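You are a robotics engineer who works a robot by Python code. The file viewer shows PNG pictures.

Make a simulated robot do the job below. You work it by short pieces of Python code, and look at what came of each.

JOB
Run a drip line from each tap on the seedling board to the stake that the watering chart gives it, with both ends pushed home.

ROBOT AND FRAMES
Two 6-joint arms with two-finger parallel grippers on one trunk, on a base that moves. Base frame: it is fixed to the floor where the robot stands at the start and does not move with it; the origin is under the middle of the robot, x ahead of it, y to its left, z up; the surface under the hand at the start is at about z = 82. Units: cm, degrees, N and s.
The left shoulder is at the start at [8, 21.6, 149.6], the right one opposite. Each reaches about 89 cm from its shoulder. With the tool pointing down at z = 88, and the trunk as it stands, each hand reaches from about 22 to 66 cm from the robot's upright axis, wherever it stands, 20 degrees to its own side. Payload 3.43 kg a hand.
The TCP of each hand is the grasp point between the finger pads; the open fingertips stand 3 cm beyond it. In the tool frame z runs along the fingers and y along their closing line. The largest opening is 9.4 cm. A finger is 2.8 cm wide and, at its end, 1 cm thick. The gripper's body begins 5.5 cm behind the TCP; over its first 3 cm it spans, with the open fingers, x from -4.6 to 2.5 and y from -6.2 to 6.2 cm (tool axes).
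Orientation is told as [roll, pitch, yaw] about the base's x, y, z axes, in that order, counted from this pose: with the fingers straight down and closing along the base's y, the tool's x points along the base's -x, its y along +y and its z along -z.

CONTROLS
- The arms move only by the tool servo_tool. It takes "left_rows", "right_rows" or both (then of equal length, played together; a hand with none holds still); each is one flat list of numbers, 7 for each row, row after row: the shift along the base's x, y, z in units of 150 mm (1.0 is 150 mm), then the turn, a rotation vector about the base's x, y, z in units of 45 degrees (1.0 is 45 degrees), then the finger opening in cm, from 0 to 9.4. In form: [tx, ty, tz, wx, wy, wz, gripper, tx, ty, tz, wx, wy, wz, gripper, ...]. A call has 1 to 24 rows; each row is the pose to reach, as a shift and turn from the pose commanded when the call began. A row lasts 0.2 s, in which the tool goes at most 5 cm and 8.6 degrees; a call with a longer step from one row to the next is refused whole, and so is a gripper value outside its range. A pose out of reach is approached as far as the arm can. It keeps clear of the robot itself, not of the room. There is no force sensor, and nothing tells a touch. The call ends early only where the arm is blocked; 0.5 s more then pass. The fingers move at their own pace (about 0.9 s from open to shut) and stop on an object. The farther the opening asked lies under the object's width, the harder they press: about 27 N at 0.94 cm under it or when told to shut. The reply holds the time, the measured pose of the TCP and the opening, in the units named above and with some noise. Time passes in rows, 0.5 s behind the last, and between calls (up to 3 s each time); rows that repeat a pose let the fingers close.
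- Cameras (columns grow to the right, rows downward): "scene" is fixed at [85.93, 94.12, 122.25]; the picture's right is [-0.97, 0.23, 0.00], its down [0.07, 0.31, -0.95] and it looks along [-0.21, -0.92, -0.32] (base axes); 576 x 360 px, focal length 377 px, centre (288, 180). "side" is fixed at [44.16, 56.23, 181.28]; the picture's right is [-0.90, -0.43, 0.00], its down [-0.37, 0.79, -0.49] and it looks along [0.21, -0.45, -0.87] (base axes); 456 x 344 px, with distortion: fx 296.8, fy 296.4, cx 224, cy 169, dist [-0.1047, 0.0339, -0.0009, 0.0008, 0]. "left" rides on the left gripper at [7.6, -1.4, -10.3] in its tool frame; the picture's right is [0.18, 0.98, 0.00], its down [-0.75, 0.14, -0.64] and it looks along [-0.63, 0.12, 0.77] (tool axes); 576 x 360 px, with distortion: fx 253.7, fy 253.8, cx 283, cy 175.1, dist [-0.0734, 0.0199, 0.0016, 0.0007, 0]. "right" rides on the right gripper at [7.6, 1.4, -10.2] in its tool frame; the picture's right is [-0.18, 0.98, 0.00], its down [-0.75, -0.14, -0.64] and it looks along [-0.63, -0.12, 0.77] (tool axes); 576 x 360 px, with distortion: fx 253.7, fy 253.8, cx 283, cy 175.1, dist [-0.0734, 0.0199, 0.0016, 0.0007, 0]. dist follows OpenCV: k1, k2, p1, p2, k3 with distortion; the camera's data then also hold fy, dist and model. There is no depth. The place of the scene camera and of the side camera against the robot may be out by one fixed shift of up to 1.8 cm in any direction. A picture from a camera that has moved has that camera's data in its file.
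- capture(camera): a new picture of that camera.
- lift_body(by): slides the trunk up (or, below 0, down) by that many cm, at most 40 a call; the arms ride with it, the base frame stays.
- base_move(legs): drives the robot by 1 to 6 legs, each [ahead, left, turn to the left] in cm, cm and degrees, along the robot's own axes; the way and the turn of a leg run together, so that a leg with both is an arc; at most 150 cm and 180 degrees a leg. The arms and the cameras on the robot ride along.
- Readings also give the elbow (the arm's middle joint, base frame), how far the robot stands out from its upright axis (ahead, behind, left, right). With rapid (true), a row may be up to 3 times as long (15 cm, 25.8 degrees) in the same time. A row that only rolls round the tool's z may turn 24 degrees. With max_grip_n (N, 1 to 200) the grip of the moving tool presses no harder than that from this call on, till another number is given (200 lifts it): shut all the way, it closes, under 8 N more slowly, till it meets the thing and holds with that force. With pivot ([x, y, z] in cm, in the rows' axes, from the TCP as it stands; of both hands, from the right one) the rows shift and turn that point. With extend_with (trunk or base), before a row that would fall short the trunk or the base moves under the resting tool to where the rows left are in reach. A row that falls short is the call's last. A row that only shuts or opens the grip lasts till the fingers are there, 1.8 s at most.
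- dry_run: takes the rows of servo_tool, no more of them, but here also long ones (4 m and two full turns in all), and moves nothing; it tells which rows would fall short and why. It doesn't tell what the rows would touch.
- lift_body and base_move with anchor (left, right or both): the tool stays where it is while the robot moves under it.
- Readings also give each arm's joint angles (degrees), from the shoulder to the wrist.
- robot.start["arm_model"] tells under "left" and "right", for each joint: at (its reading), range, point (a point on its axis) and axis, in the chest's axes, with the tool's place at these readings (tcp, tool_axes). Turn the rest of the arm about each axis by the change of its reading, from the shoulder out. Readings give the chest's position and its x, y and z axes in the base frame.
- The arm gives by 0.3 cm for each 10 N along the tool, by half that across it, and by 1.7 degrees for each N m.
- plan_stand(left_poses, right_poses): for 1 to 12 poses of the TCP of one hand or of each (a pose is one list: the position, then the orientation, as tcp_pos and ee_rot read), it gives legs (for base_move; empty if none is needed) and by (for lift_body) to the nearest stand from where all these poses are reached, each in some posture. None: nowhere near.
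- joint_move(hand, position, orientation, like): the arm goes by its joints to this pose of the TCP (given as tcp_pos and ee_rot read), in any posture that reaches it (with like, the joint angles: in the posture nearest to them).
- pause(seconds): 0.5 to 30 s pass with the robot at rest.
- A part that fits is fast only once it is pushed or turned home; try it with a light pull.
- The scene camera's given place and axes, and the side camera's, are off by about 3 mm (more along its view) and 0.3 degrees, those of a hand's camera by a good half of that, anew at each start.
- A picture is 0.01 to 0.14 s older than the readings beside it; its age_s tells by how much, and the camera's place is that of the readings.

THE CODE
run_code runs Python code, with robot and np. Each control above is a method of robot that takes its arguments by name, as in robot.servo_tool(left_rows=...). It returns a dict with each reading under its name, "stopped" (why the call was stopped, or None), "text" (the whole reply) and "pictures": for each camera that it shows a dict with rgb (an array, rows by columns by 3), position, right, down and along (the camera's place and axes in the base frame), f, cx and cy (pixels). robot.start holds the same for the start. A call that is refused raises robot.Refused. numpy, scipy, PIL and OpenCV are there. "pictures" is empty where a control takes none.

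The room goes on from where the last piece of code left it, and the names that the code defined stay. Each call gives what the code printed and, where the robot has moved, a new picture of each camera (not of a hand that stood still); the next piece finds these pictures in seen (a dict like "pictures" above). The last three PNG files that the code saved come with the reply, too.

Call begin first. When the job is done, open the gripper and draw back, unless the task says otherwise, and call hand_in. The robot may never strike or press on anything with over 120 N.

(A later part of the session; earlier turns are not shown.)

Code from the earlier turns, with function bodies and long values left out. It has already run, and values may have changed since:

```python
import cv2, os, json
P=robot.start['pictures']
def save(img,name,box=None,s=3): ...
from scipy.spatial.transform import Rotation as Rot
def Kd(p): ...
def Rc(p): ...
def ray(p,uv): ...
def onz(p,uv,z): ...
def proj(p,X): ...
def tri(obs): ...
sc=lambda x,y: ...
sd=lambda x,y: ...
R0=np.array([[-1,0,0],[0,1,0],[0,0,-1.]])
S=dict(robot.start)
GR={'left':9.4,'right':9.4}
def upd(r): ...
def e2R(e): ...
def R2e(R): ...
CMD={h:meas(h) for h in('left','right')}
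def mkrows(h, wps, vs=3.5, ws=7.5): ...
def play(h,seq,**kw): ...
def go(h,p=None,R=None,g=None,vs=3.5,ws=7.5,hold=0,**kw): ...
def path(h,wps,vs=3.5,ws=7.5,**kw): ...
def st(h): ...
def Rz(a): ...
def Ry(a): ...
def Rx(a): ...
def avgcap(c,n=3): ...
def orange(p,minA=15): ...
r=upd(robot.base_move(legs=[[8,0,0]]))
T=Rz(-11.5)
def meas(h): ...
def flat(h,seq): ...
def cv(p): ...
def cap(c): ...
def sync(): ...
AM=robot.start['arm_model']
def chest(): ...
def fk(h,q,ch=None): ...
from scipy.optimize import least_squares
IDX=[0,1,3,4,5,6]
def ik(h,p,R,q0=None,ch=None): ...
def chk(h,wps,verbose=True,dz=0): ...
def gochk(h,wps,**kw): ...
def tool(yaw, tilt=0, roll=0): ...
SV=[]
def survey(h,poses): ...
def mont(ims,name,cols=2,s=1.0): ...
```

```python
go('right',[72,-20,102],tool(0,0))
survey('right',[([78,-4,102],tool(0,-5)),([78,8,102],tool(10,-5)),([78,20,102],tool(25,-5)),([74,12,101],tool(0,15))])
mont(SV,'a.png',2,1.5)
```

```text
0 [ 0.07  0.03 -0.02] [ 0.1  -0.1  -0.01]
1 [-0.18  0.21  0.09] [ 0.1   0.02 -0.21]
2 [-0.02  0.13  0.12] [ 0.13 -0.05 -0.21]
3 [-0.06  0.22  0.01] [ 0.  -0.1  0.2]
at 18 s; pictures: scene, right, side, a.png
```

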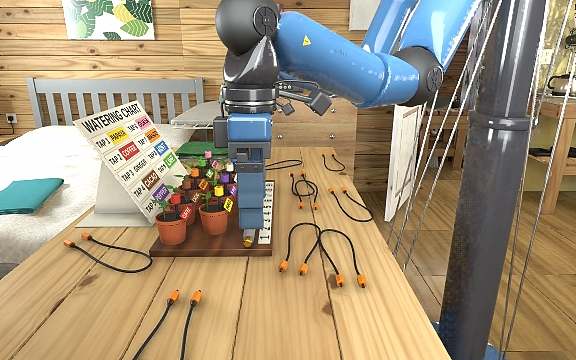

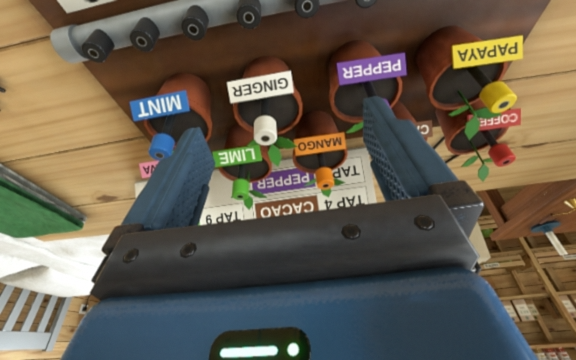

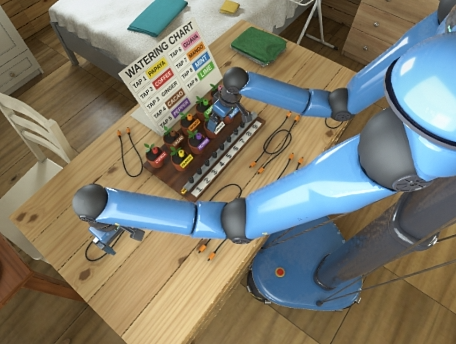

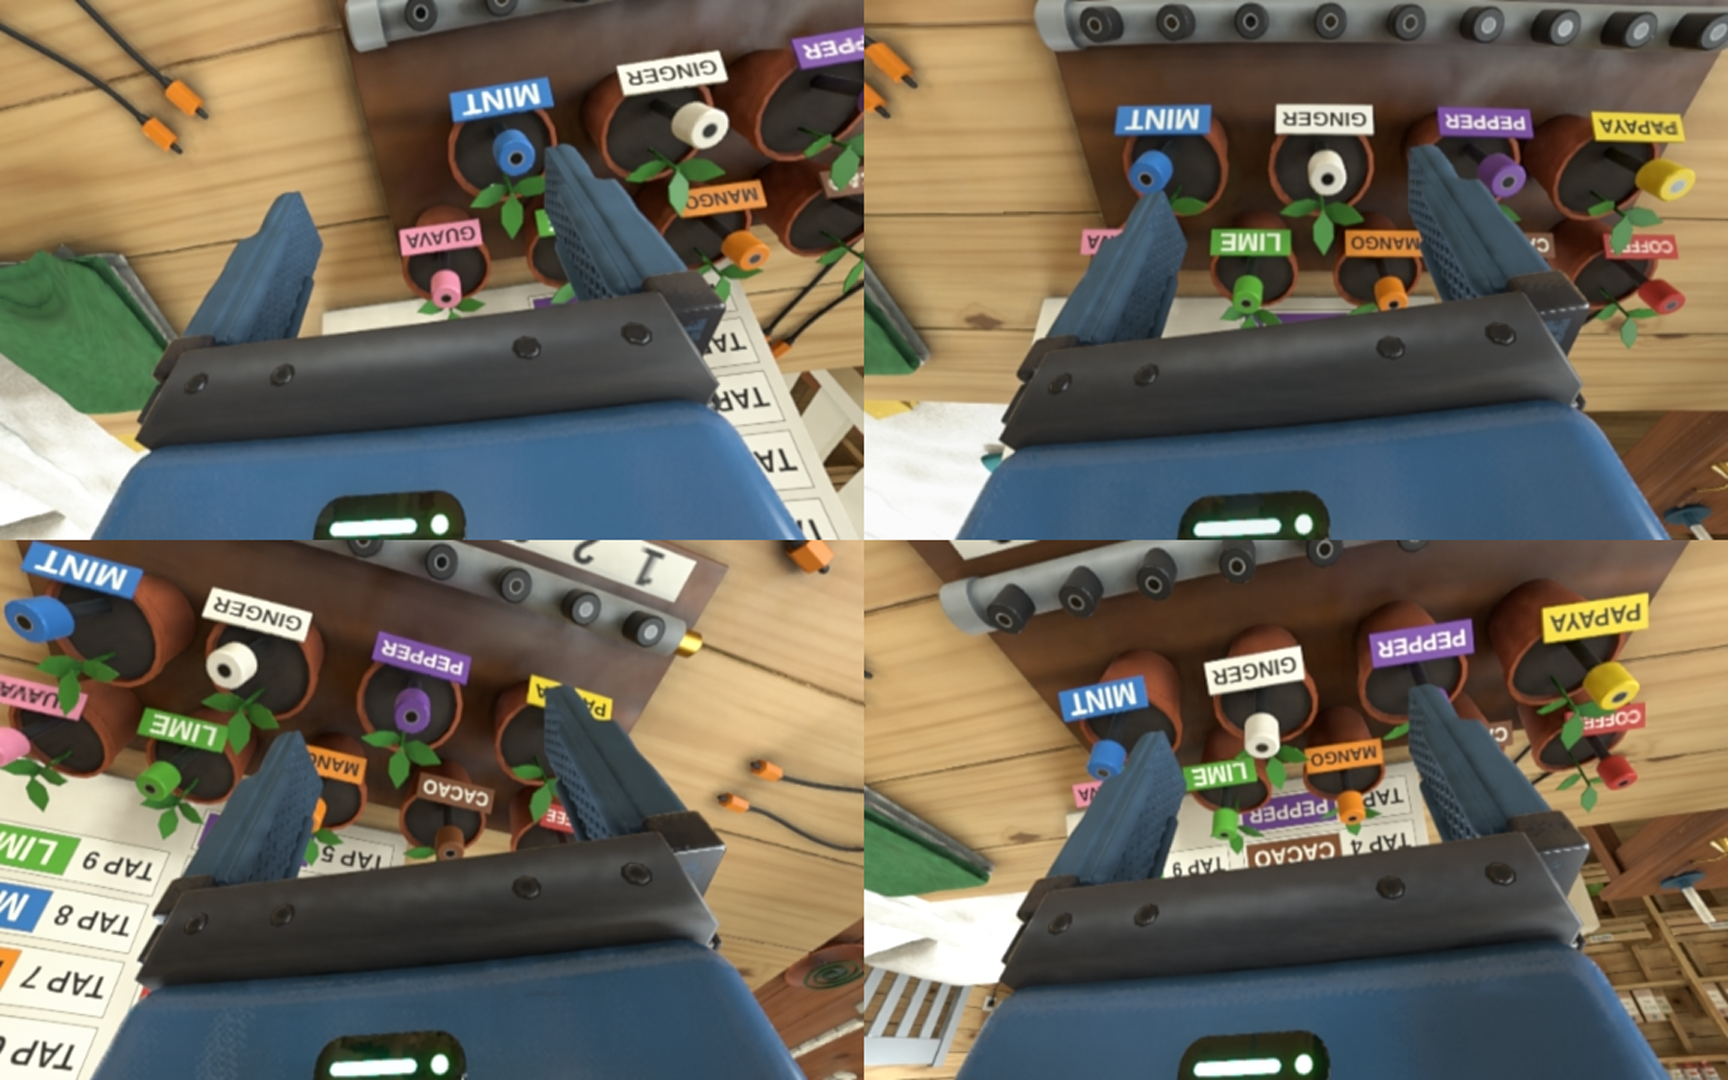

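```python
survey('right',[([70,22,97],tool(15,0)),([70,10,95],tool(0,0)),([70,-2,95],tool(-25,5)),([76,0,103],tool(60,0)),([76,16,103],tool(90,0)),([80,14,103],tool(40,-8))])
mont(SV[4:],'a.png',2,1.5)
```

```text
4 [-0.16  0.14  0.03] [ 0.17 -0.26 -0.3 ]
5 [-0.01  0.04  0.13] [ 0.1 -0.2 -0.1]
6 [0.08 0.08 0.06] [ 0.08  0.18 -0.1 ]
7 [-0.01  0.13  0.05] [ 0.  -0.  -0.2]
8 [-0.08  0.09  0.02] [0.  0.3 0. ]
9 [0.08 0.12 0.17] [0. 0. 0.]
at 28 s; pictures: scene, right, side, a.png
```

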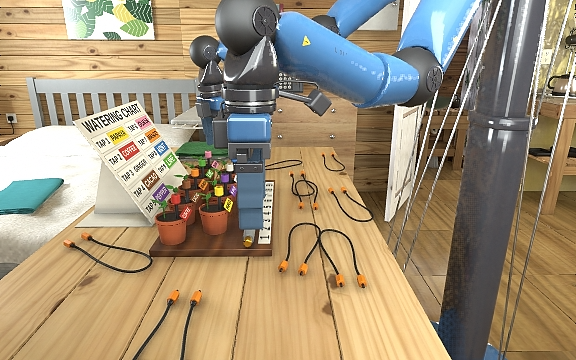

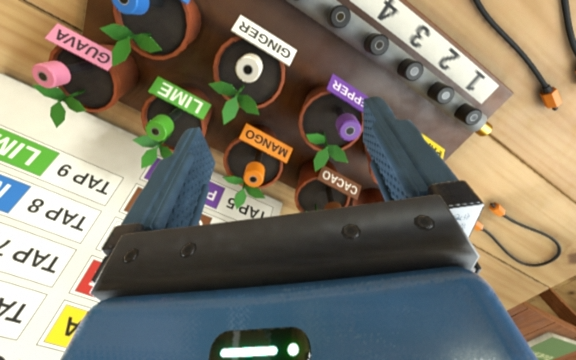

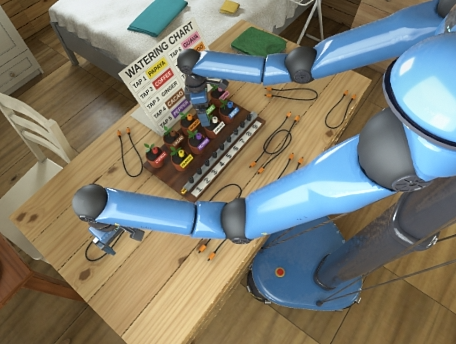

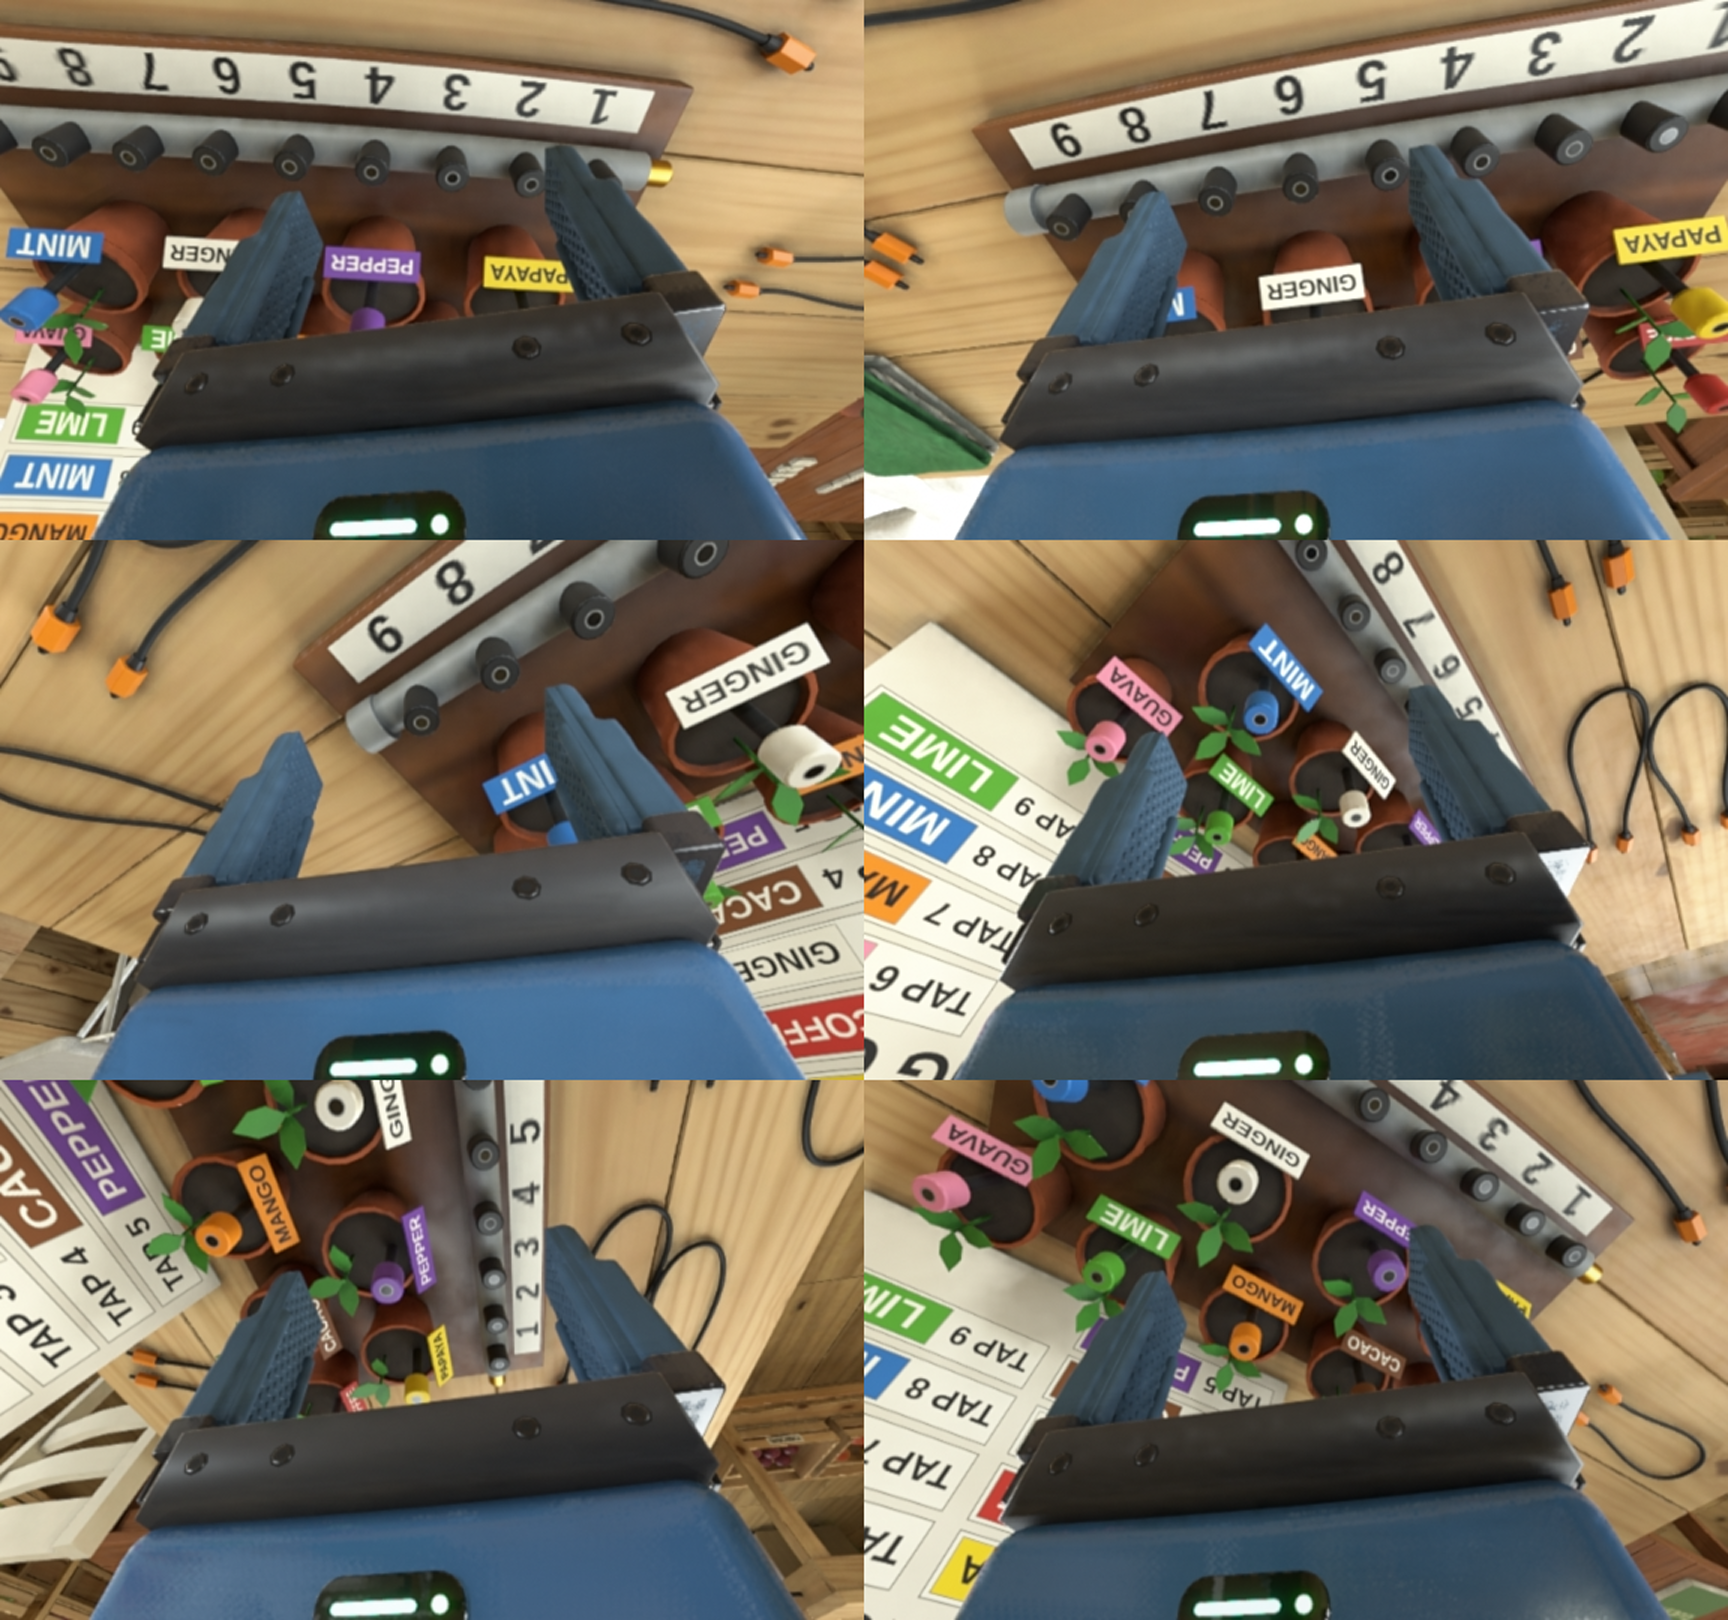

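```python
survey('right',[([76,12,102],tool(-40,0)),([76,4,102],tool(-80,0)),([72,0,99],tool(0,35))])
gochk('right',[([66,-28,104],tool(0,10),None)])
survey('left',[([76,34,102],tool(0,0)),([78,22,102],tool(-10,-5)),([78,8,102],tool(-25,-3)),([76,14,103],tool(-85,0)),([70,12,95],tool(0,0)),([70,24,95],tool(25,5)),([76,24,102],tool(70,0)),([72,22,99],tool(0,35)),([83,24,102],tool(-50,10))])
mont(SV[10:16],'a.png',2,1.5)
mont(SV[16:],'b.png',2,1.5)
```

```text
10 [-0.17  0.21  0.19] [ 0.01 -0.14 -0.1 ]
11 [-0.06  0.2   0.  ] [-0.18 -0.13 -0.1 ]
12 [-0.09  0.17  0.14] [ 0.16 -0.2   0.22]
13 [ 0.07 -0.12  0.01] [0.  0.  0.1]
14 [-0.09 -0.01 -0.04] [-0.03 -0.2  -0.  ]
15 [-0.14  0.08 -0.09] [ 0.18 -0.08 -0.01]
16 [ 0.01 -0.03 -0.14] [-0.19 -0.12  0.1 ]
17 [-0.15  0.03 -0.26] [0.4 0.  0.2]
18 [-0.02  0.   -0.09] [ 0.04 -0.09  0.3 ]
19 [-0.06  0.14 -0.05] [0.14 0.38 0.2 ]
20 [ 0.03 -0.14 -0.13] [-0.08 -0.2  -0.46]
21 [-0.22 -0.02  0.01] [0.22 0.05 0.22]
at 57 s; pictures: scene, right, left, side, a.png, b.png
```

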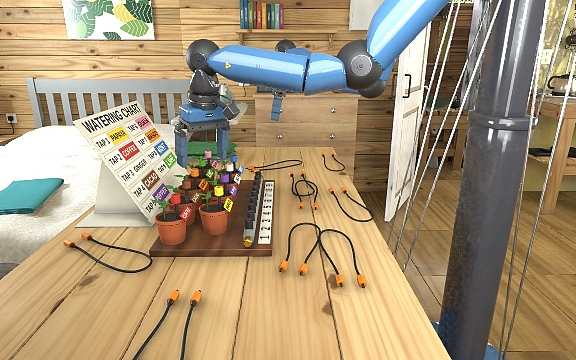

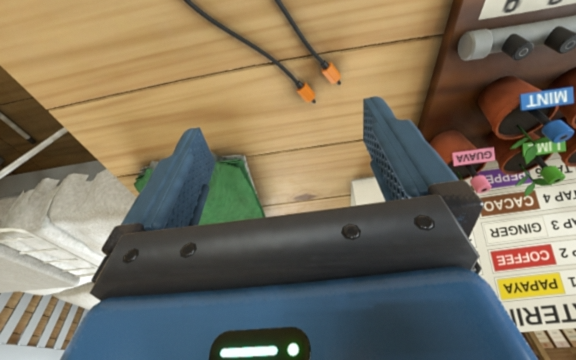

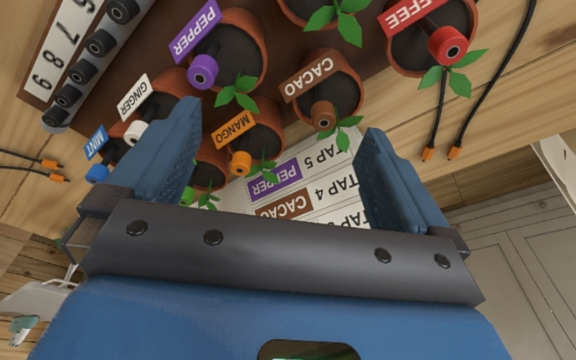

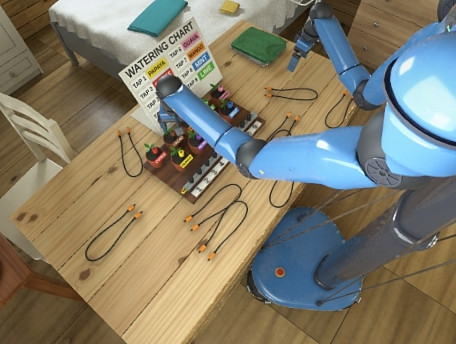

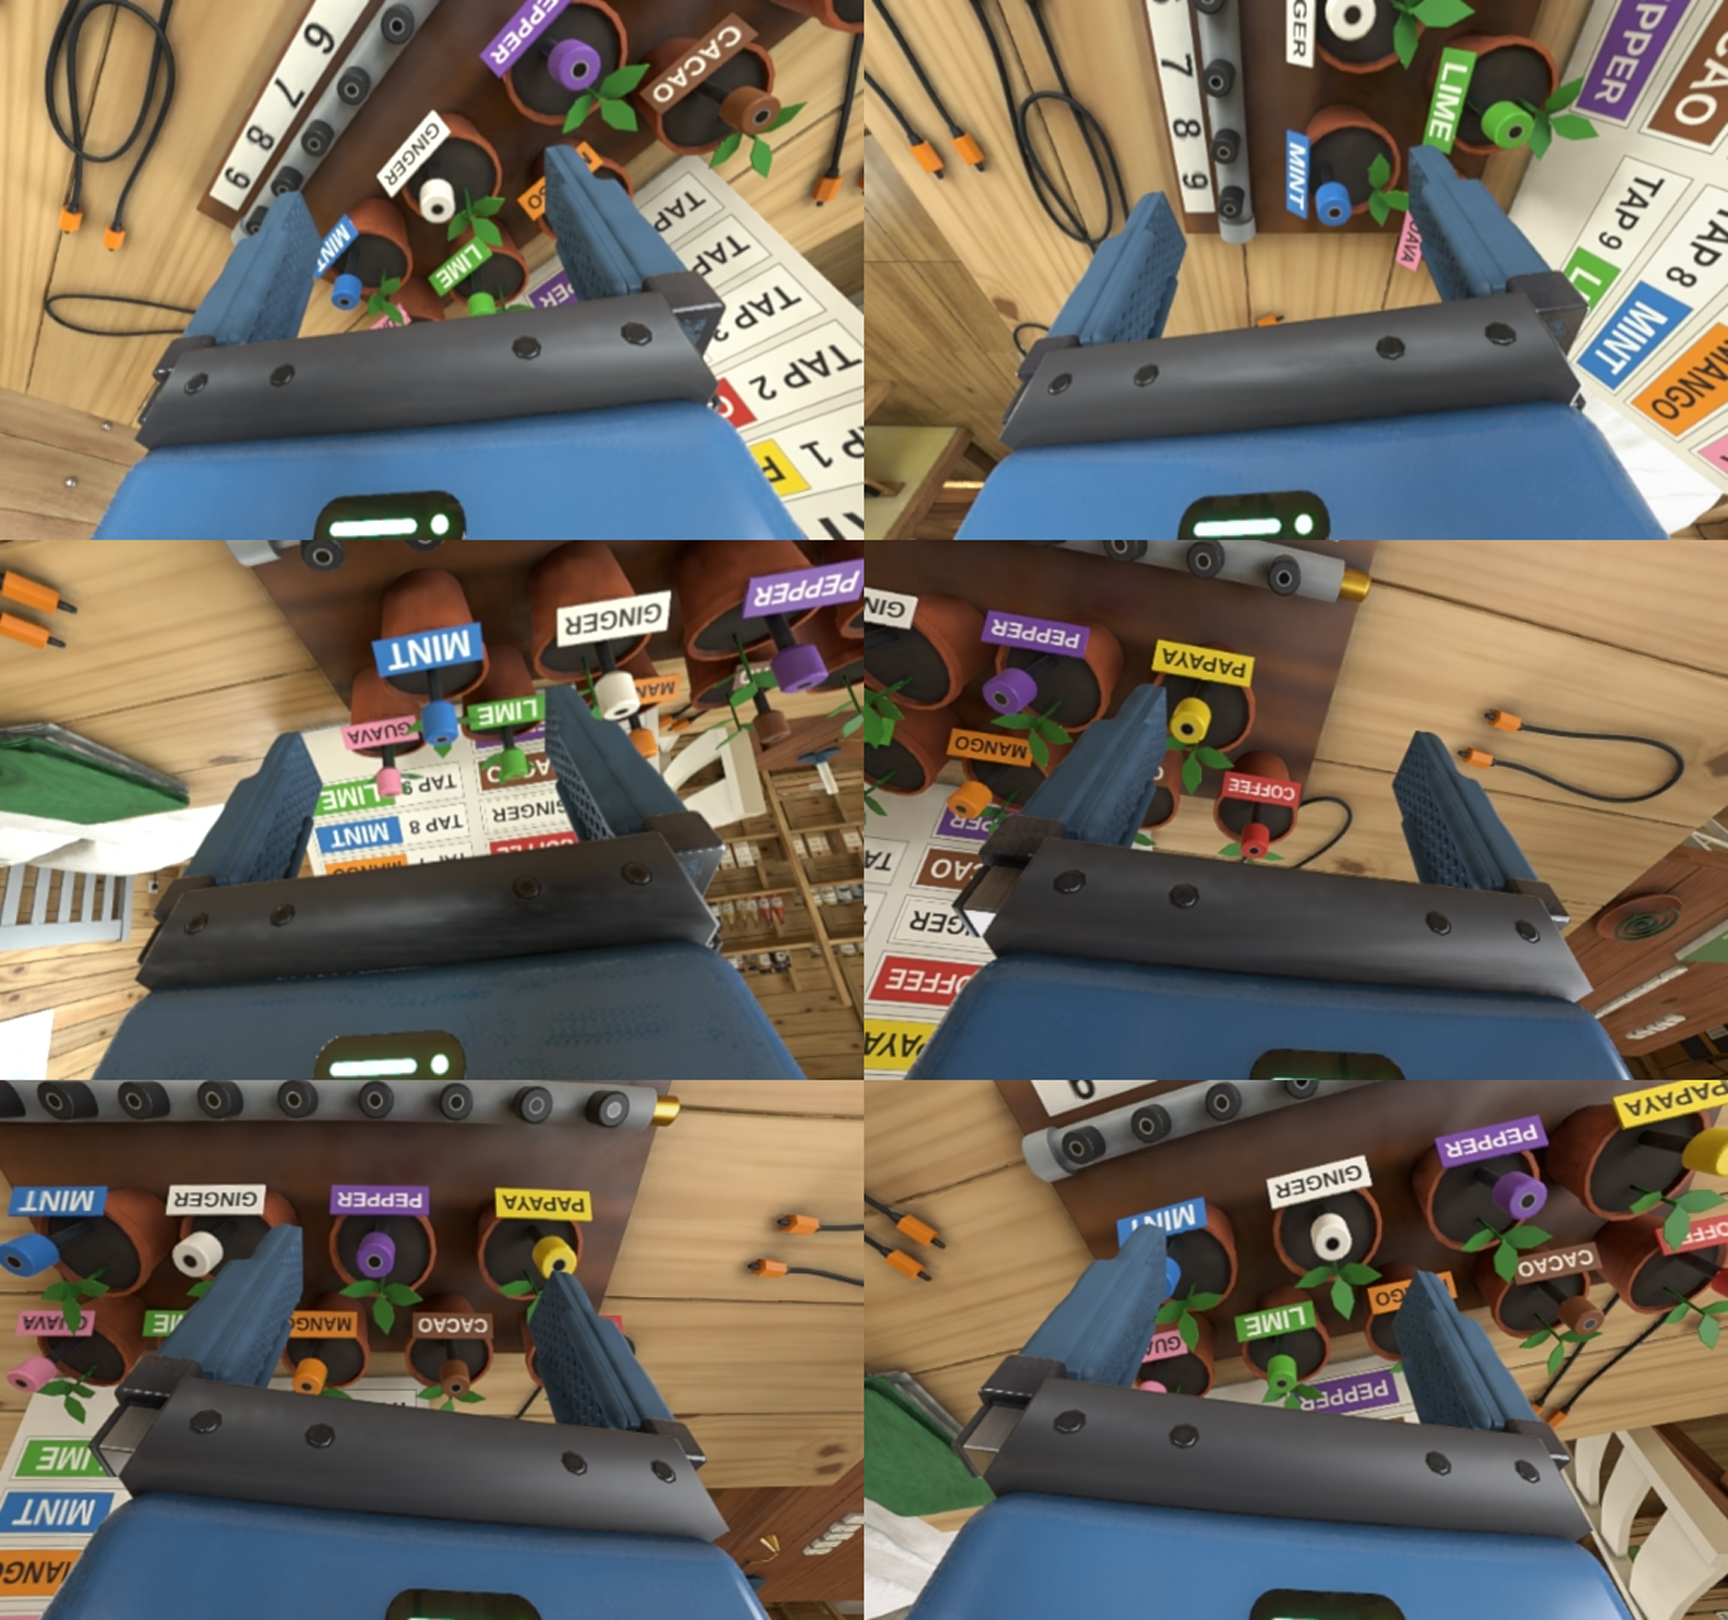

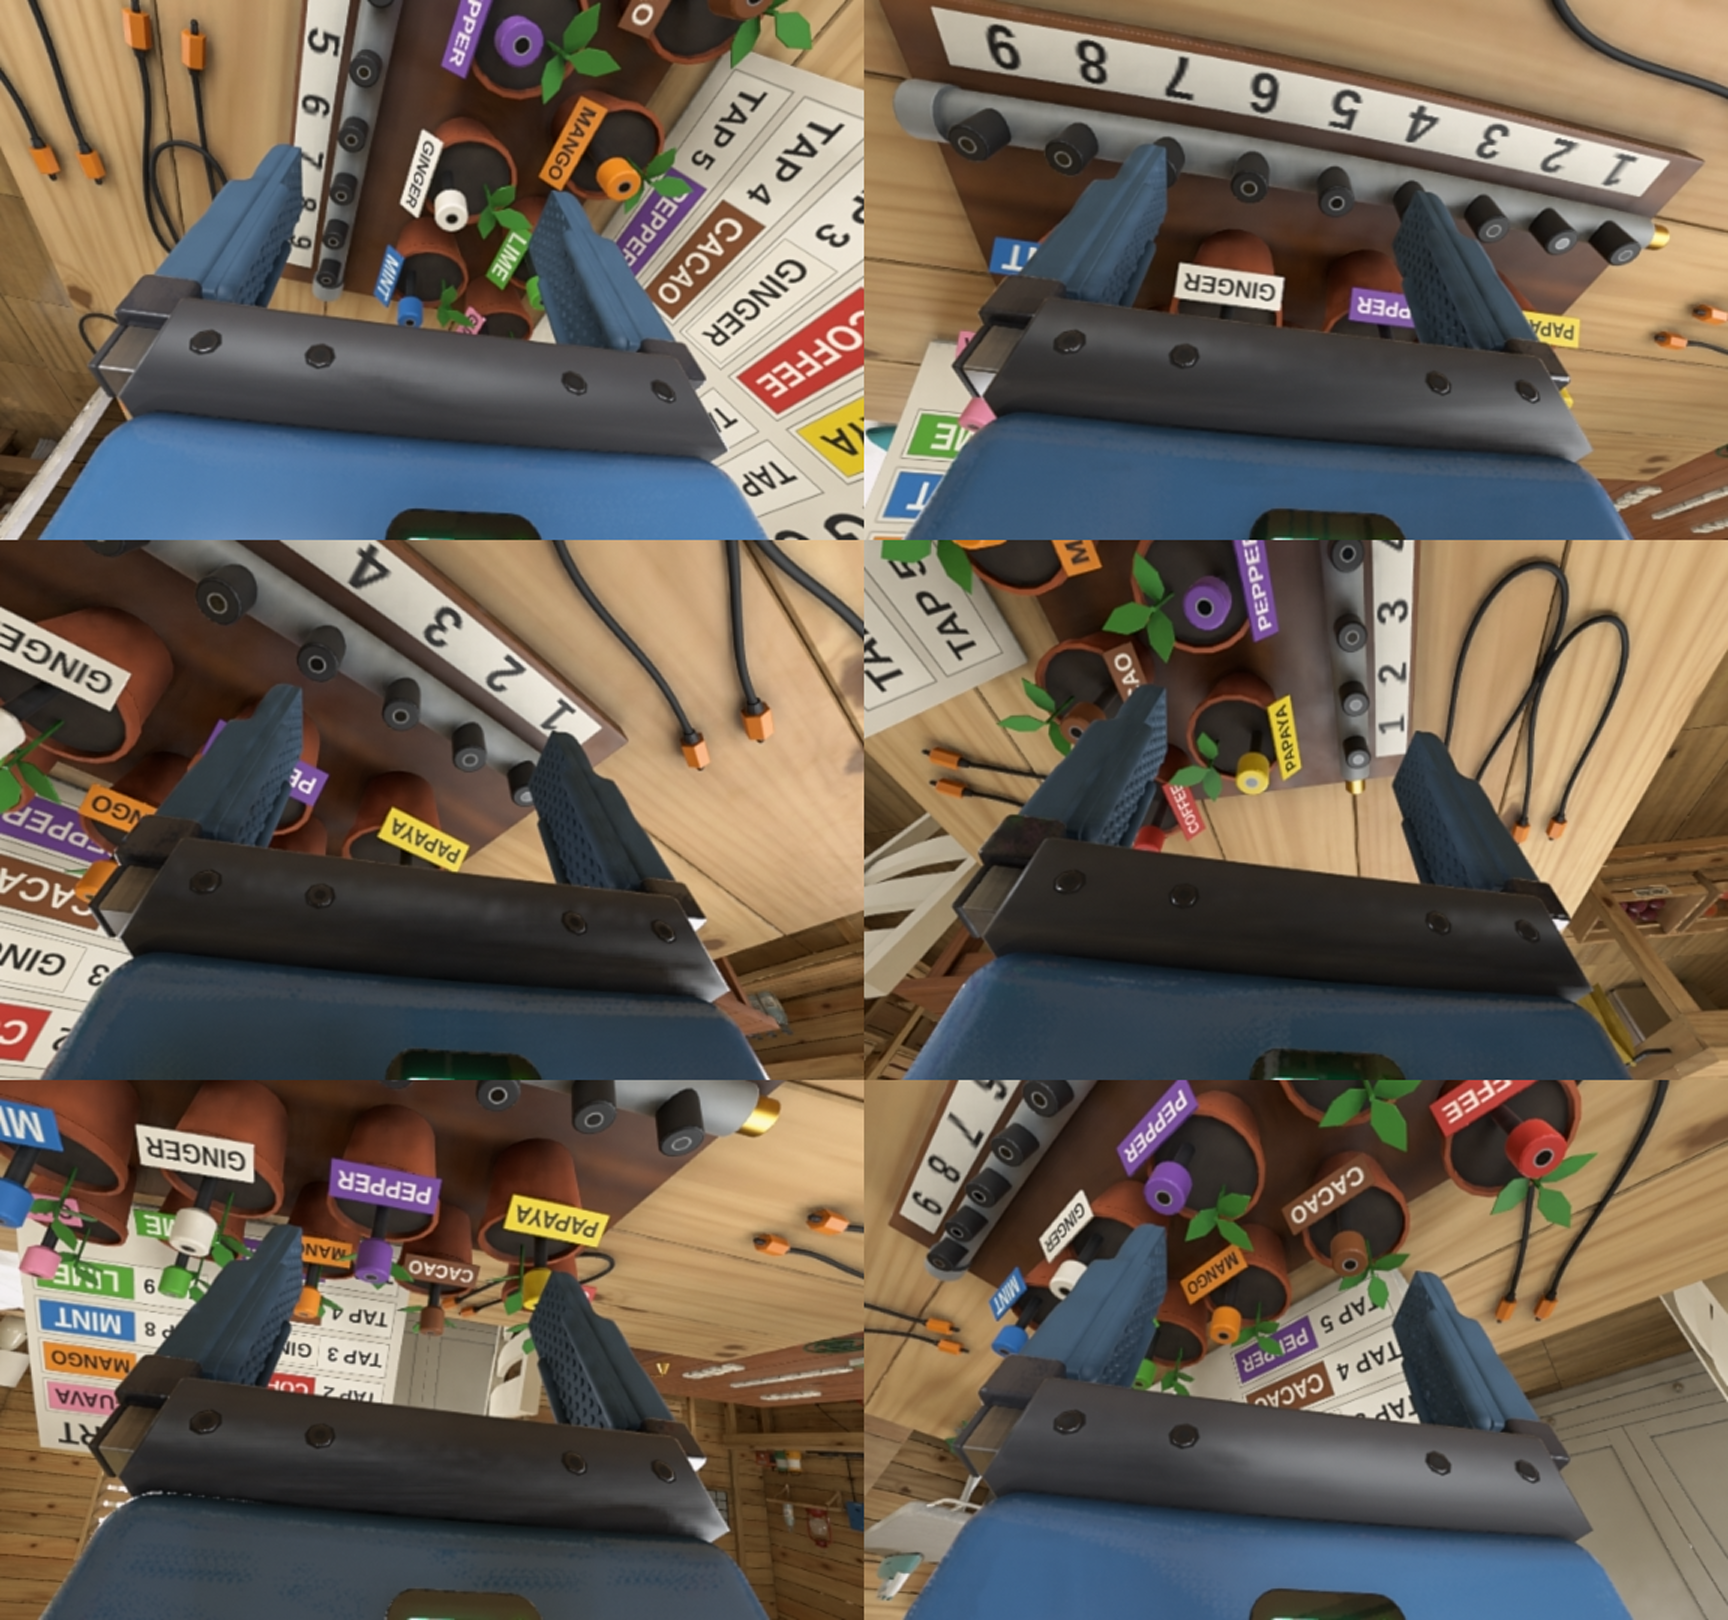

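```python
from scipy.ndimage import map_coordinates
from scipy.optimize import minimize
def mp(x,y): return np.array([((x%864)+.5)/1.5-.5,((y%540)+.5)/1.5-.5])
seed={1:dict(T9=(1096,24),T8=(1172,22),T7=(1250,21),T6=(1328,21),T5=(1407,22),T4=(1488,23),T3=(1564,28),T2=(1640,31),blue=(1146,177),white=(1327,178),purple=(1508,181),yellow=(1678,184),green=(1247,299),orange=(1393,299),red=(1671,301)),
0:dict(blue=(516,158),white=(709,131),pink=(446,298),orange=(756,258),T9=(420,13)),
2:dict(blue=(19,620),white=(224,671),purple=(411,716),green=(151,788),brown=(451,851),T4=(440,562),T3=(514,585),T2=(583,610),T1=(651,632)),
14:dict(T1=(612,1109),T2=(536,1106),T3=(456,1103),T4=(374,1100),T5=(293,1098),T6=(212,1100),T7=(131,1100),T8=(53,1101),blue=(12,1257),white=(189,1260),purple=(374,1261),yellow=(559,1265),pink=(17,1382),orange=(306,1384),brown=(456,1385)),
21:dict(red=(1543,1157),brown=(1347,1263),purple=(1163,1196)),
17:dict(T9=(968,143),T8=(1064,158),T6=(1248,186),T5=(1336,202),T3=(1493,230),T2=(1562,242),T1=(1625,255)),
9:dict(pink=(928,1193),green=(1098,1276),T1=(1574,1255))}
names=['T%d'%i for i in range(1,10)]+['yellow','purple','white','blue','red','brown','orange','green','pink']
SK={}
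for n in names:
    X,res=tri([(SV[v],mp(*d[n])) for v,d in seed.items() if n in d]); SK[n]=X; print(n,X,np.abs(res).max())
# gripper masks
def gmask(h):
    m=np.zeros((360,576),np.uint8)
    pts=np.array([(0,360),(60,360),(88,295),(100,232),(122,220),(158,156),(186,124),(203,124),(218,160),(206,221),(383,196),(360,150),(360,94),(384,93),(420,120),(452,178),(470,180),(486,205),(482,270),(530,360)])
    if h=='left': pts=np.c_[566-pts[:,0],pts[:,1]]
    cv2.fillPoly(m,[pts.astype(np.int32)],1); return m
GM={h:gmask(h) for h in('left','right')}
gx,gy=np.meshgrid(np.linspace(-.55,.55,23),np.linspace(-.55,.55,23)); gr=np.hypot(gx,gy); gm=gr<=.55
G=np.c_[gx[gm],gy[gm],0*gx[gm]]; grr=gr[gm]
Bm=np.maximum(0,1-np.abs(grr[:,None]-np.linspace(0,.55,9)[None])/(0.55/8)); Qm,_=np.linalg.qr(Bm)
def ring(p,X,rng=4):
    uv=proj(p,X+G); c=proj(p,X); im=p['rgb'].astype(float)
    def sc_(d):
        q=uv+d; v=np.stack([map_coordinates(im[...,k],[q[:,1],q[:,0]],order=1,mode='nearest') for k in range(3)],1); v=v-v.mean(0)
        e=((Qm.T@v)**2).sum(); return e/((v**2).sum()+len(v)*6)
    best=max(((sc_(np.array([a,b])),a,b) for a in np.arange(-rng,rng+.1,1) for b in np.arange(-rng,rng+.1,1)))
    s=minimize(lambda d:-sc_(d),best[1:],method='Nelder-Mead',options=dict(xatol=.02,fatol=1e-4,initial_simplex=np.array(best[1:])+np.array([[0,0],[.4,0],[0,.4]])))
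    return c+s.x,-s.fun
def detect(views,rng=4,cams=None):
    O=[]
    for v in views:
        p=SV[v] if cams is None else cams[v]
        for n in names:
            u=proj(p,SK[n])
            if not(6<u[0]<570 and 6<u[1]<354) or GM[p['cam']][int(u[1]),int(u[0])] or (SK[n]-p['position'])@p['along']<3: continue
            c,s=ring(p,SK[n],rng)
            if s>0.55: O.append((v,n,c,s))
    return O
OB=detect(range(len(SV))); print(len(OB), np.percentile([o[3] for o in OB],[10,50,90]))
```

```text
T1 [71.98 32.92 88.03] 4.0
T2 [72.01 28.45 87.94] 4.2
T3 [71.94 23.86 88.04] 3.3
T4 [71.89 19.27 87.99] 1.9
T5 [71.81 14.84 87.98] 2.1
T6 [71.78 10.27 88.  ] 1.6
T7 [71.7   5.82 88.42] 1.1
T8 [71.64  1.42 88.36] 1.4
T9 [71.66 -3.21 88.05] 0.8
yellow [79.14 29.46 93.98] 0.7
purple [78.79 19.48 94.39] 1.7
white [78.72  9.87 94.34] 1.0
blue [78.41  0.43 94.58] 2.2
red [87.66 33.92 94.07] 1.7
brown [87.27 24.15 94.4 ] 1.8
orange [87.25 14.63 94.19] 1.6
green [86.89  5.2  94.54] 1.1
pink [86.77 -4.34 94.66] 1.8
170 [0.9  0.97 0.99]
at 57 s; pictures: none, as the robot has not moved
```

```python
HE={'left':np.zeros(6),'right':np.zeros(6)}
def corr(p,he=None,dv=None):
    he=HE[p['cam']] if he is None else he
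    R=Rc(p).T; q=dict(p)
    pos=p['position']+R@he[:3]; R=R@Rot.from_rotvec(np.radians(he[3:])).as_matrix()
    if dv is not None: pos=pos+dv[:3]; R=Rot.from_rotvec(np.radians(dv[3:])).as_matrix()@R
    q['position']=pos; q['right'],q['down'],q['along']=R.T; return q
def BA(OB,sp=0.03,sr=0.04,sb=0.05):
    nv=len(SV); byv={v:[o for o in OB if o[0]==v] for v in range(nv)}
    def un(x): return x[:54].reshape(18,3),{'left':x[54:60],'right':x[60:66]},{'left':x[66:69],'right':x[69:72]},x[72:].reshape(nv,6)
    def f(x):
        X,he,bb,dv=un(x); r=[]
        for v in range(nv):
            if not byv[v]: continue
            h=SV[v]['cam']; q=corr(SV[v],he[h],dv[v]+np.r_[bb[h],0,0,0])
            r.append((proj(q,[X[names.index(o[1])] for o in byv[v]]).reshape(-1,2)-np.array([o[2] for o in byv[v]])).ravel()/0.25)
        return np.concatenate(r+[np.r_[he[h][:3]/.25,he[h][3:]/.25,bb[h]/sb] for h in he]+[(dv/np.array([sp]*3+[sr]*3)).ravel()])
    x0=np.r_[np.array([SK[n] for n in names]).ravel(),HE['left'],HE['right'],np.zeros(6+6*nv)]
    s=least_squares(f,x0,loss='soft_l1',f_scale=2,max_nfev=25)
    return un(s.x),f(s.x)[:2*len(OB)].reshape(-1,2)*.25,s
import time; t=time.time()
(X,he,bb,dv),res,s=BA(OB); print(time.time()-t)
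e=np.hypot(*res.T); print(np.percentile(e,[50,80,90,97]))
print(he,bb); print(dv)
for i,n in enumerate(names): print(n,X[i],sum(o[1]==n for o in OB))
```

```text
17.23022770881653
[0.11 0.19 0.25 0.35]
{'left': array([-0.03, -0.11,  0.11, -0.29,  0.15,  0.12]), 'right': array([ 0.  , -0.01, -0.2 , -0.19,  0.21,  0.1 ])} {'left': array([-0.02, -0.02, -0.01]), 'right': array([0.02, 0.02, 0.01])}
[[-0.02  0.02  0.05  0.03 -0.   -0.01]
 [-0.05 -0.   -0.12 -0.02  0.06  0.01]
 [ 0.03  0.11 -0.04  0.05 -0.    0.02]
 [ 0.01 -0.03 -0.   -0.03 -0.    0.  ]
 [-0.02 -0.01  0.07 -0.03 -0.02 -0.03]
 [-0.03  0.02  0.04  0.04  0.01 -0.03]
 [ 0.06  0.02  0.03  0.03 -0.03 -0.01]
 [ 0.1  -0.03 -0.01 -0.03 -0.04 -0.02]
 [-0.01  0.01 -0.03 -0.01 -0.    0.01]
 [ 0.01  0.   -0.06  0.   -0.   -0.02]
 [-0.04  0.01  0.02 -0.    0.01  0.04]
 [ 0.02 -0.02  0.02 -0.03 -0.01  0.04]
 [-0.   -0.04 -0.01 -0.01  0.   -0.02]
 [ 0.02 -0.    0.04 -0.01 -0.01  0.03]
 [-0.02 -0.07 -0.05 -0.01  0.04  0.03]
 [-0.01 -0.06  0.06 -0.02 -0.   -0.02]
 [-0.    0.03 -0.03  0.03  0.    0.01]
 [ 0.04  0.01 -0.02  0.02 -0.01 -0.41]
 [ 0.02  0.07  0.02  0.02 -0.01  0.04]
 [-0.06 -0.02  0.    0.02  0.03 -0.09]
 [-0.01  0.   -0.   -0.05 -0.02  0.05]
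 [ 0.01  0.02 -0.02  0.01  0.01 -0.  ]]
T1 [72.04 32.94 88.23] 8
T2 [71.99 28.44 88.21] 12
T3 [71.93 23.94 88.2 ] 11
T4 [71.87 19.43 88.19] 9
T5 [71.82 14.92 88.17] 11
T6 [71.77 10.42 88.17] 10
T7 [71.7   5.92 88.19] 12
T8 [71.64  1.42 88.19] 11
T9 [71.59 -3.07 88.18] 12
yellow [78.89 29.1  94.53] 5
purple [78.79 19.58 94.51] 13
white [78.66 10.07 94.49] 15
blue [78.53  0.57 94.5 ] 10
red [87.45 33.74 94.57] 4
brown [87.34 24.22 94.52] 6
orange [87.22 14.71 94.53] 7
green [87.14  5.18 94.44] 8
pink [86.96 -4.3  94.5 ] 6
at 57 s; pictures: none, as the robot has not moved
```

```python
HE={k:v.copy() for k,v in he.items()}
loc={}
for i in range(9): loc['T%d'%(i+1)]=(0,18-4.5*i)
for i,n in enumerate(['yellow','purple','white','blue']): loc[n]=(6.9,14.25-9.5*i)
for i,n in enumerate(['red','brown','orange','green','pink']): loc[n]=(15.4,19-9.5*i)
def grid(x): 
    o=[]
    for n in names:
        a,b=loc[n]; z=x[3]
        if a>0: z=x[4]; a=x[5] if a<10 else x[6]; b=b+x[7]
        o.append(np.r_[x[:2]+Rz(x[2])[:2,:2]@[a,b],z])
    return np.array(o)
s=least_squares(lambda x:(grid(x)-X).ravel(),[71.8,14.9,-.7,88.2,94.5,6.9,15.4,0]); print(s.x,np.abs(s.fun).max())
SK=dict(zip(names,grid(s.x)))
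SC=[corr(p,None,dv[i]) for i,p in enumerate(SV)]
# connectors
guess={'L2a':(83.3,52.6),'L2b':(79.3,53),'L3a':(64.5,43),'L3b':(60.5,44),'L9a':(76,-26),'L9b':(74,-22.5),'L6a':(60.8,-17.8),'L6b':(56.7,-18),'L5a':(59.3,11.5),'L5b':(55.3,12),'L1a':(112.3,31.5),'L1b':(110,28.5)}
for n,g in guess.items():
    obs=[]
    for p in SC:
        cs=[c for c,stt in orange(p,25) if stt[0]>1 and stt[1]>1 and stt[0]+stt[2]<575 and not GM[p['cam']][max(stt[1]-3,0):stt[1]+stt[3]+3,max(stt[0]-3,0):stt[0]+stt[2]+3].any()]
        for c in cs:
            if np.linalg.norm(onz(p,c,82.9)[:2]-g)<1.9: obs.append((p,c))
    if len(obs)>1:
        Xc,res=tri(obs); print(n,len(obs),Xc,np.abs(res).max())
```

```text
[71.82 14.93 -0.72 88.19 94.51  6.9  15.41 -0.02] 0.06663735391535397
L2a 4 [84.31 53.94 82.55] 1.2
L2b 7 [80.04 53.95 82.96] 1.4
L3a 3 [65.11 43.51 83.38] 0.8
L3b 2 [61.17 45.27 82.84] 0.6
L9a 3 [ 75.49 -25.47  83.01] 0.4
L9b 4 [ 73.4  -22.17  82.83] 0.3
L6a 2 [ 60.6  -17.9   82.92] 0.2
L6b 2 [ 56.7  -18.21  82.94] 0.1
L5a 2 [59.12 12.05 82.88] 1.2
L5b 2 [55.1  12.44 82.72] 1.1
L1a 5 [112.13  32.98  83.02] 1.4
L1b 6 [109.76  29.55  83.11] 1.3
at 57 s; pictures: none, as the robot has not moved
```

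```python
def warp(p,x0,x1,y0,y1,z,res=.1):
    xs=np.arange(x1,x0,-res); ys=np.arange(y1,y0,-res); XX,YY=np.meshgrid(xs,ys,indexing='ij')
    Pn=np.c_[XX.ravel(),YY.ravel(),np.full(XX.size,z)]
    uv=proj(p,Pn).reshape(*XX.shape,2).astype(np.float32)
    cc=(Pn-p['position'])@Rc(p).T; ok=((cc[:,2]>1)&(np.hypot(cc[:,0],cc[:,1])<1.7*cc[:,2])).reshape(XX.shape)
    im=cv2.remap(p['rgb'],uv[...,0],uv[...,1],cv2.INTER_CUBIC)
    m=np.ones(p['rgb'].shape[:2],np.uint8) if p['cam'] not in GM else 1-GM[p['cam']]
    m=cv2.remap(m,uv[...,0],uv[...,1],cv2.INTER_NEAREST)*ok
    return im*ok[...,None].astype(np.uint8),m.astype(bool)
def ncc(p,q,box,z):
    a,ma=warp(p,*box,z,.15); b,mb=warp(q,*box,z,.15)
    def hp(a):
        g=a.astype(np.float32).mean(2); return cv2.GaussianBlur(g,(0,0),1)-cv2.GaussianBlur(g,(0,0),4)
    wood=lambda a:(a[...,0]>90)&(a[...,2]>0.3*a[...,0])&(a[...,2]<.75*a[...,0])&(a[...,1]>.62*a[...,0])
    bad=lambda a:cv2.morphologyEx((~wood(a)).astype(np.uint8),cv2.MORPH_OPEN,np.ones((3,3)))>0
    m=cv2.erode((ma&mb&~bad(a)&~bad(b)).astype(np.uint8),np.ones((13,13)))>0
    if m.sum()<800: return np.nan
    return np.corrcoef(hp(a)[m],hp(b)[m])[0,1]
zs=np.arange(81.4,83,.1)
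for box,prs in [((55,85,-25,-10),[(0,6),(0,12),(6,12),(6,10)]),((55,85,39,55),[(4,13),(13,20),(18,13),(18,20),(2,18)])]:
    for i,j in prs:
        c=np.array([ncc(SC[i],SC[j],box,z) for z in zs])
        if np.isfinite(c).any(): print(i,j,zs[np.nanargmax(c)].round(2),np.nanmax(c).round(2))
def intool(p):
    t,R=p['tool']; q=dict(p); q['position']=R.T@(p['position']-t)
    for k in('right','down','along'): q[k]=R.T@p[k]
    return q
for h in('left','right'):
    qs=[intool(p) for p in SV if p['cam']==h]; print(h,np.mean([q['position'] for q in qs],0),np.std([q['position'] for q in qs],0))
save(SV[5],'a.png',(150,80,440,240),5)
```

```text
0 6 81.8 0.95
0 12 81.9 0.96
6 12 82.0 0.98
6 10 82.1 0.98
4 13 81.6 0.99
13 20 82.1 0.63
18 13 82.8 0.71
18 20 82.0 0.87
2 18 82.3 0.92
left [  7.61  -1.4  -10.27] [0.09 0.06 0.09]
right [  7.64   1.37 -10.13] [0.09 0.06 0.08]
at 57 s; pictures: a.png
```

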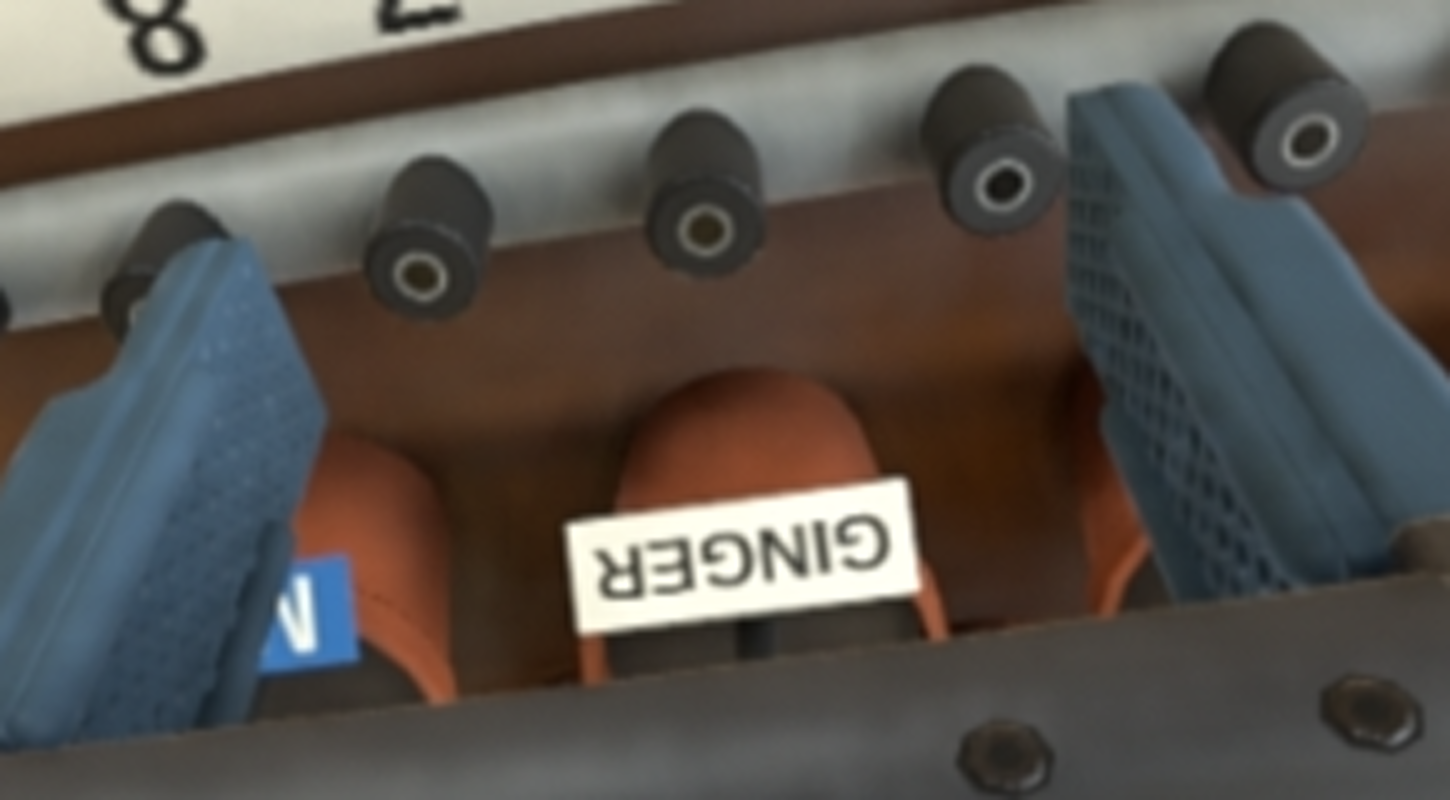

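```python
cm=[[78,-4,102],[78,8,102],[78,20,102],[74,12,101],[70,22,97],[70,10,95],[70,-2,95],[76,0,103],[76,16,103],[80,14,103],[76,12,102],[76,4,102],[72,0,99],[76,34,102],[78,22,102],[78,8,102],[76,14,103],[70,12,95],[70,24,95],[76,24,102],[72,22,99],[83,24,102]]
CT={}
for h in('left','right'):
    qs=[intool(p) for p in SV if p['cam']==h]
    CT[h]=(np.mean([q['position'] for q in qs],0),Rot.from_matrix([Rc(q).T for q in qs]).mean().as_matrix())
def cam2tool(p):
    c,Rct=CT[p['cam']]; R=Rc(p).T@Rct.T; return p['position']-R@c,R
rowsx=[]
for i,p in enumerate(SV):
    a=p['tool'][0]-cm[i]; t,R=cam2tool(p); b=t-cm[i]
    q=corr(p,np.zeros(6),dv[i]); c=cam2tool(q)[0]-cm[i]
    print(i,a,b,c,np.degrees(Rot.from_matrix(R@p['tool'][1].T).as_rotvec())); rowsx.append(np.r_[a,b,c])
rowsx=np.array(rowsx); print(rowsx[:13].std(0),rowsx[13:].std(0)); print(rowsx[:13].mean(0),rowsx[13:].mean(0))
for k in range(5):
    upd(robot.pause(seconds=0.5)); c=cap('left'); print(meas('left')[0],cam2tool(c)[0],S['left_ee_rot'],S['chest position'])
```

```text
0 [ 0.07  0.03 -0.02] [ 0.1   0.05 -0.05] [ 0.08  0.08 -0.  ] [ 0.01 -0.03 -0.06]
1 [-0.18  0.21  0.09] [-0.08  0.14  0.2 ] [-0.14  0.14  0.08] [ 0.09 -0.08  0.04]
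2 [-0.02  0.13  0.12] [-0.11  0.05  0.15] [-0.08  0.17  0.11] [-0.05 -0.1   0.14]
3 [-0.06  0.22  0.01] [-0.17  0.1   0.11] [-0.16  0.07  0.11] [ 0.1  -0.04 -0.  ]
4 [-0.16  0.14  0.03] [-0.08  0.21  0.  ] [-0.1   0.19  0.07] [-0.04 -0.02  0.05]
5 [-0.01  0.04  0.13] [ 0.07  0.07 -0.04] [0.03 0.09 0.  ] [-0.03  0.04  0.09]
6 [0.08 0.08 0.06] [-0.04  0.06  0.06] [0.03 0.08 0.09] [-0.02  0.04 -0.04]
7 [-0.01  0.13  0.05] [-0.11  0.11  0.1 ] [0.   0.07 0.1 ] [-0.06  0.08  0.02]
8 [-0.08  0.09  0.02] [-0.07  0.11  0.05] [-0.09  0.11  0.02] [-0.04 -0.01  0.03]
9 [0.08 0.12 0.17] [-0.06  0.08  0.18] [-0.05  0.09  0.12] [ 0.01 -0.09  0.03]
10 [-0.17  0.21  0.19] [0.01 0.18 0.1 ] [-0.03  0.19  0.12] [ 0.01 -0.02 -0.07]
11 [-0.06  0.2   0.  ] [-0.05  0.13  0.03] [-0.02  0.1   0.05] [ 0.1  -0.02 -0.03]
12 [-0.09  0.17  0.14] [-0.09  0.17  0.07] [-0.09  0.12  0.06] [ 0.09  0.03 -0.15]
13 [ 0.07 -0.12  0.01] [-0.07 -0.07 -0.06] [-0.05 -0.07 -0.02] [ 0.01 -0.1   0.04]
14 [-0.09 -0.01 -0.04] [-0.1   0.06 -0.04] [-0.12 -0.01 -0.09] [ 0.09 -0.07  0.07]
15 [-0.14  0.08 -0.09] [-0.08 -0.01 -0.2 ] [-0.09 -0.08 -0.14] [0.06 0.03 0.01]
16 [ 0.01 -0.03 -0.14] [-0.09  0.01 -0.05] [-0.09  0.05 -0.09] [-0.06  0.08 -0.16]
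17 [-0.15  0.03 -0.26] [-0.13  0.06 -0.11] [-0.07  0.01 -0.13] [-0.08  0.15  0.02]
18 [-0.02  0.   -0.09] [-0.04 -0.02 -0.16] [-0.03  0.06 -0.13] [ 0.07  0.02 -0.16]
19 [-0.06  0.14 -0.05] [ 0.07  0.09 -0.1 ] [ 0.01  0.07 -0.09] [-0.1  -0.07  0.04]
20 [ 0.03 -0.14 -0.13] [-0.06 -0.07 -0.05] [-0.06 -0.06 -0.05] [ 0.02 -0.01  0.11]
21 [-0.22 -0.02  0.01] [-0.05 -0.1  -0.01] [-0.05 -0.07 -0.04] [-0.04 -0.02  0.07]
[0.09 0.06 0.07 0.07 0.05 0.07 0.07 0.04 0.04] [0.09 0.08 0.08 0.05 0.06 0.06 0.04 0.06 0.04]
[-0.05  0.14  0.08 -0.05  0.11  0.07 -0.05  0.11  0.07] [-0.06 -0.01 -0.09 -0.06 -0.01 -0.09 -0.06 -0.01 -0.09]
[ 82.83  23.97 101.96] [ 82.99  23.89 101.93] [0.1, -9.8, -61.2] [20.74, 7.93, 149.56]
[ 83.03  23.91 101.91] [ 82.97  23.83 101.88] [0.1, -9.8, -61.8] [20.73, 7.94, 149.56]
[ 83.03  23.92 101.93] [ 82.96  23.85 101.89] [0.1, -9.8, -61.8] [20.7, 7.95, 149.56]
[ 83.03  23.92 101.92] [ 82.97  23.84 101.89] [0.1, -9.8, -61.8] [20.71, 7.95, 149.56]
[ 83.03  23.91 101.92] [ 82.97  23.84 101.89] [0.1, -9.8, -61.8] [20.71, 7.94, 149.56]
at 59 s; pictures: scene, side
```

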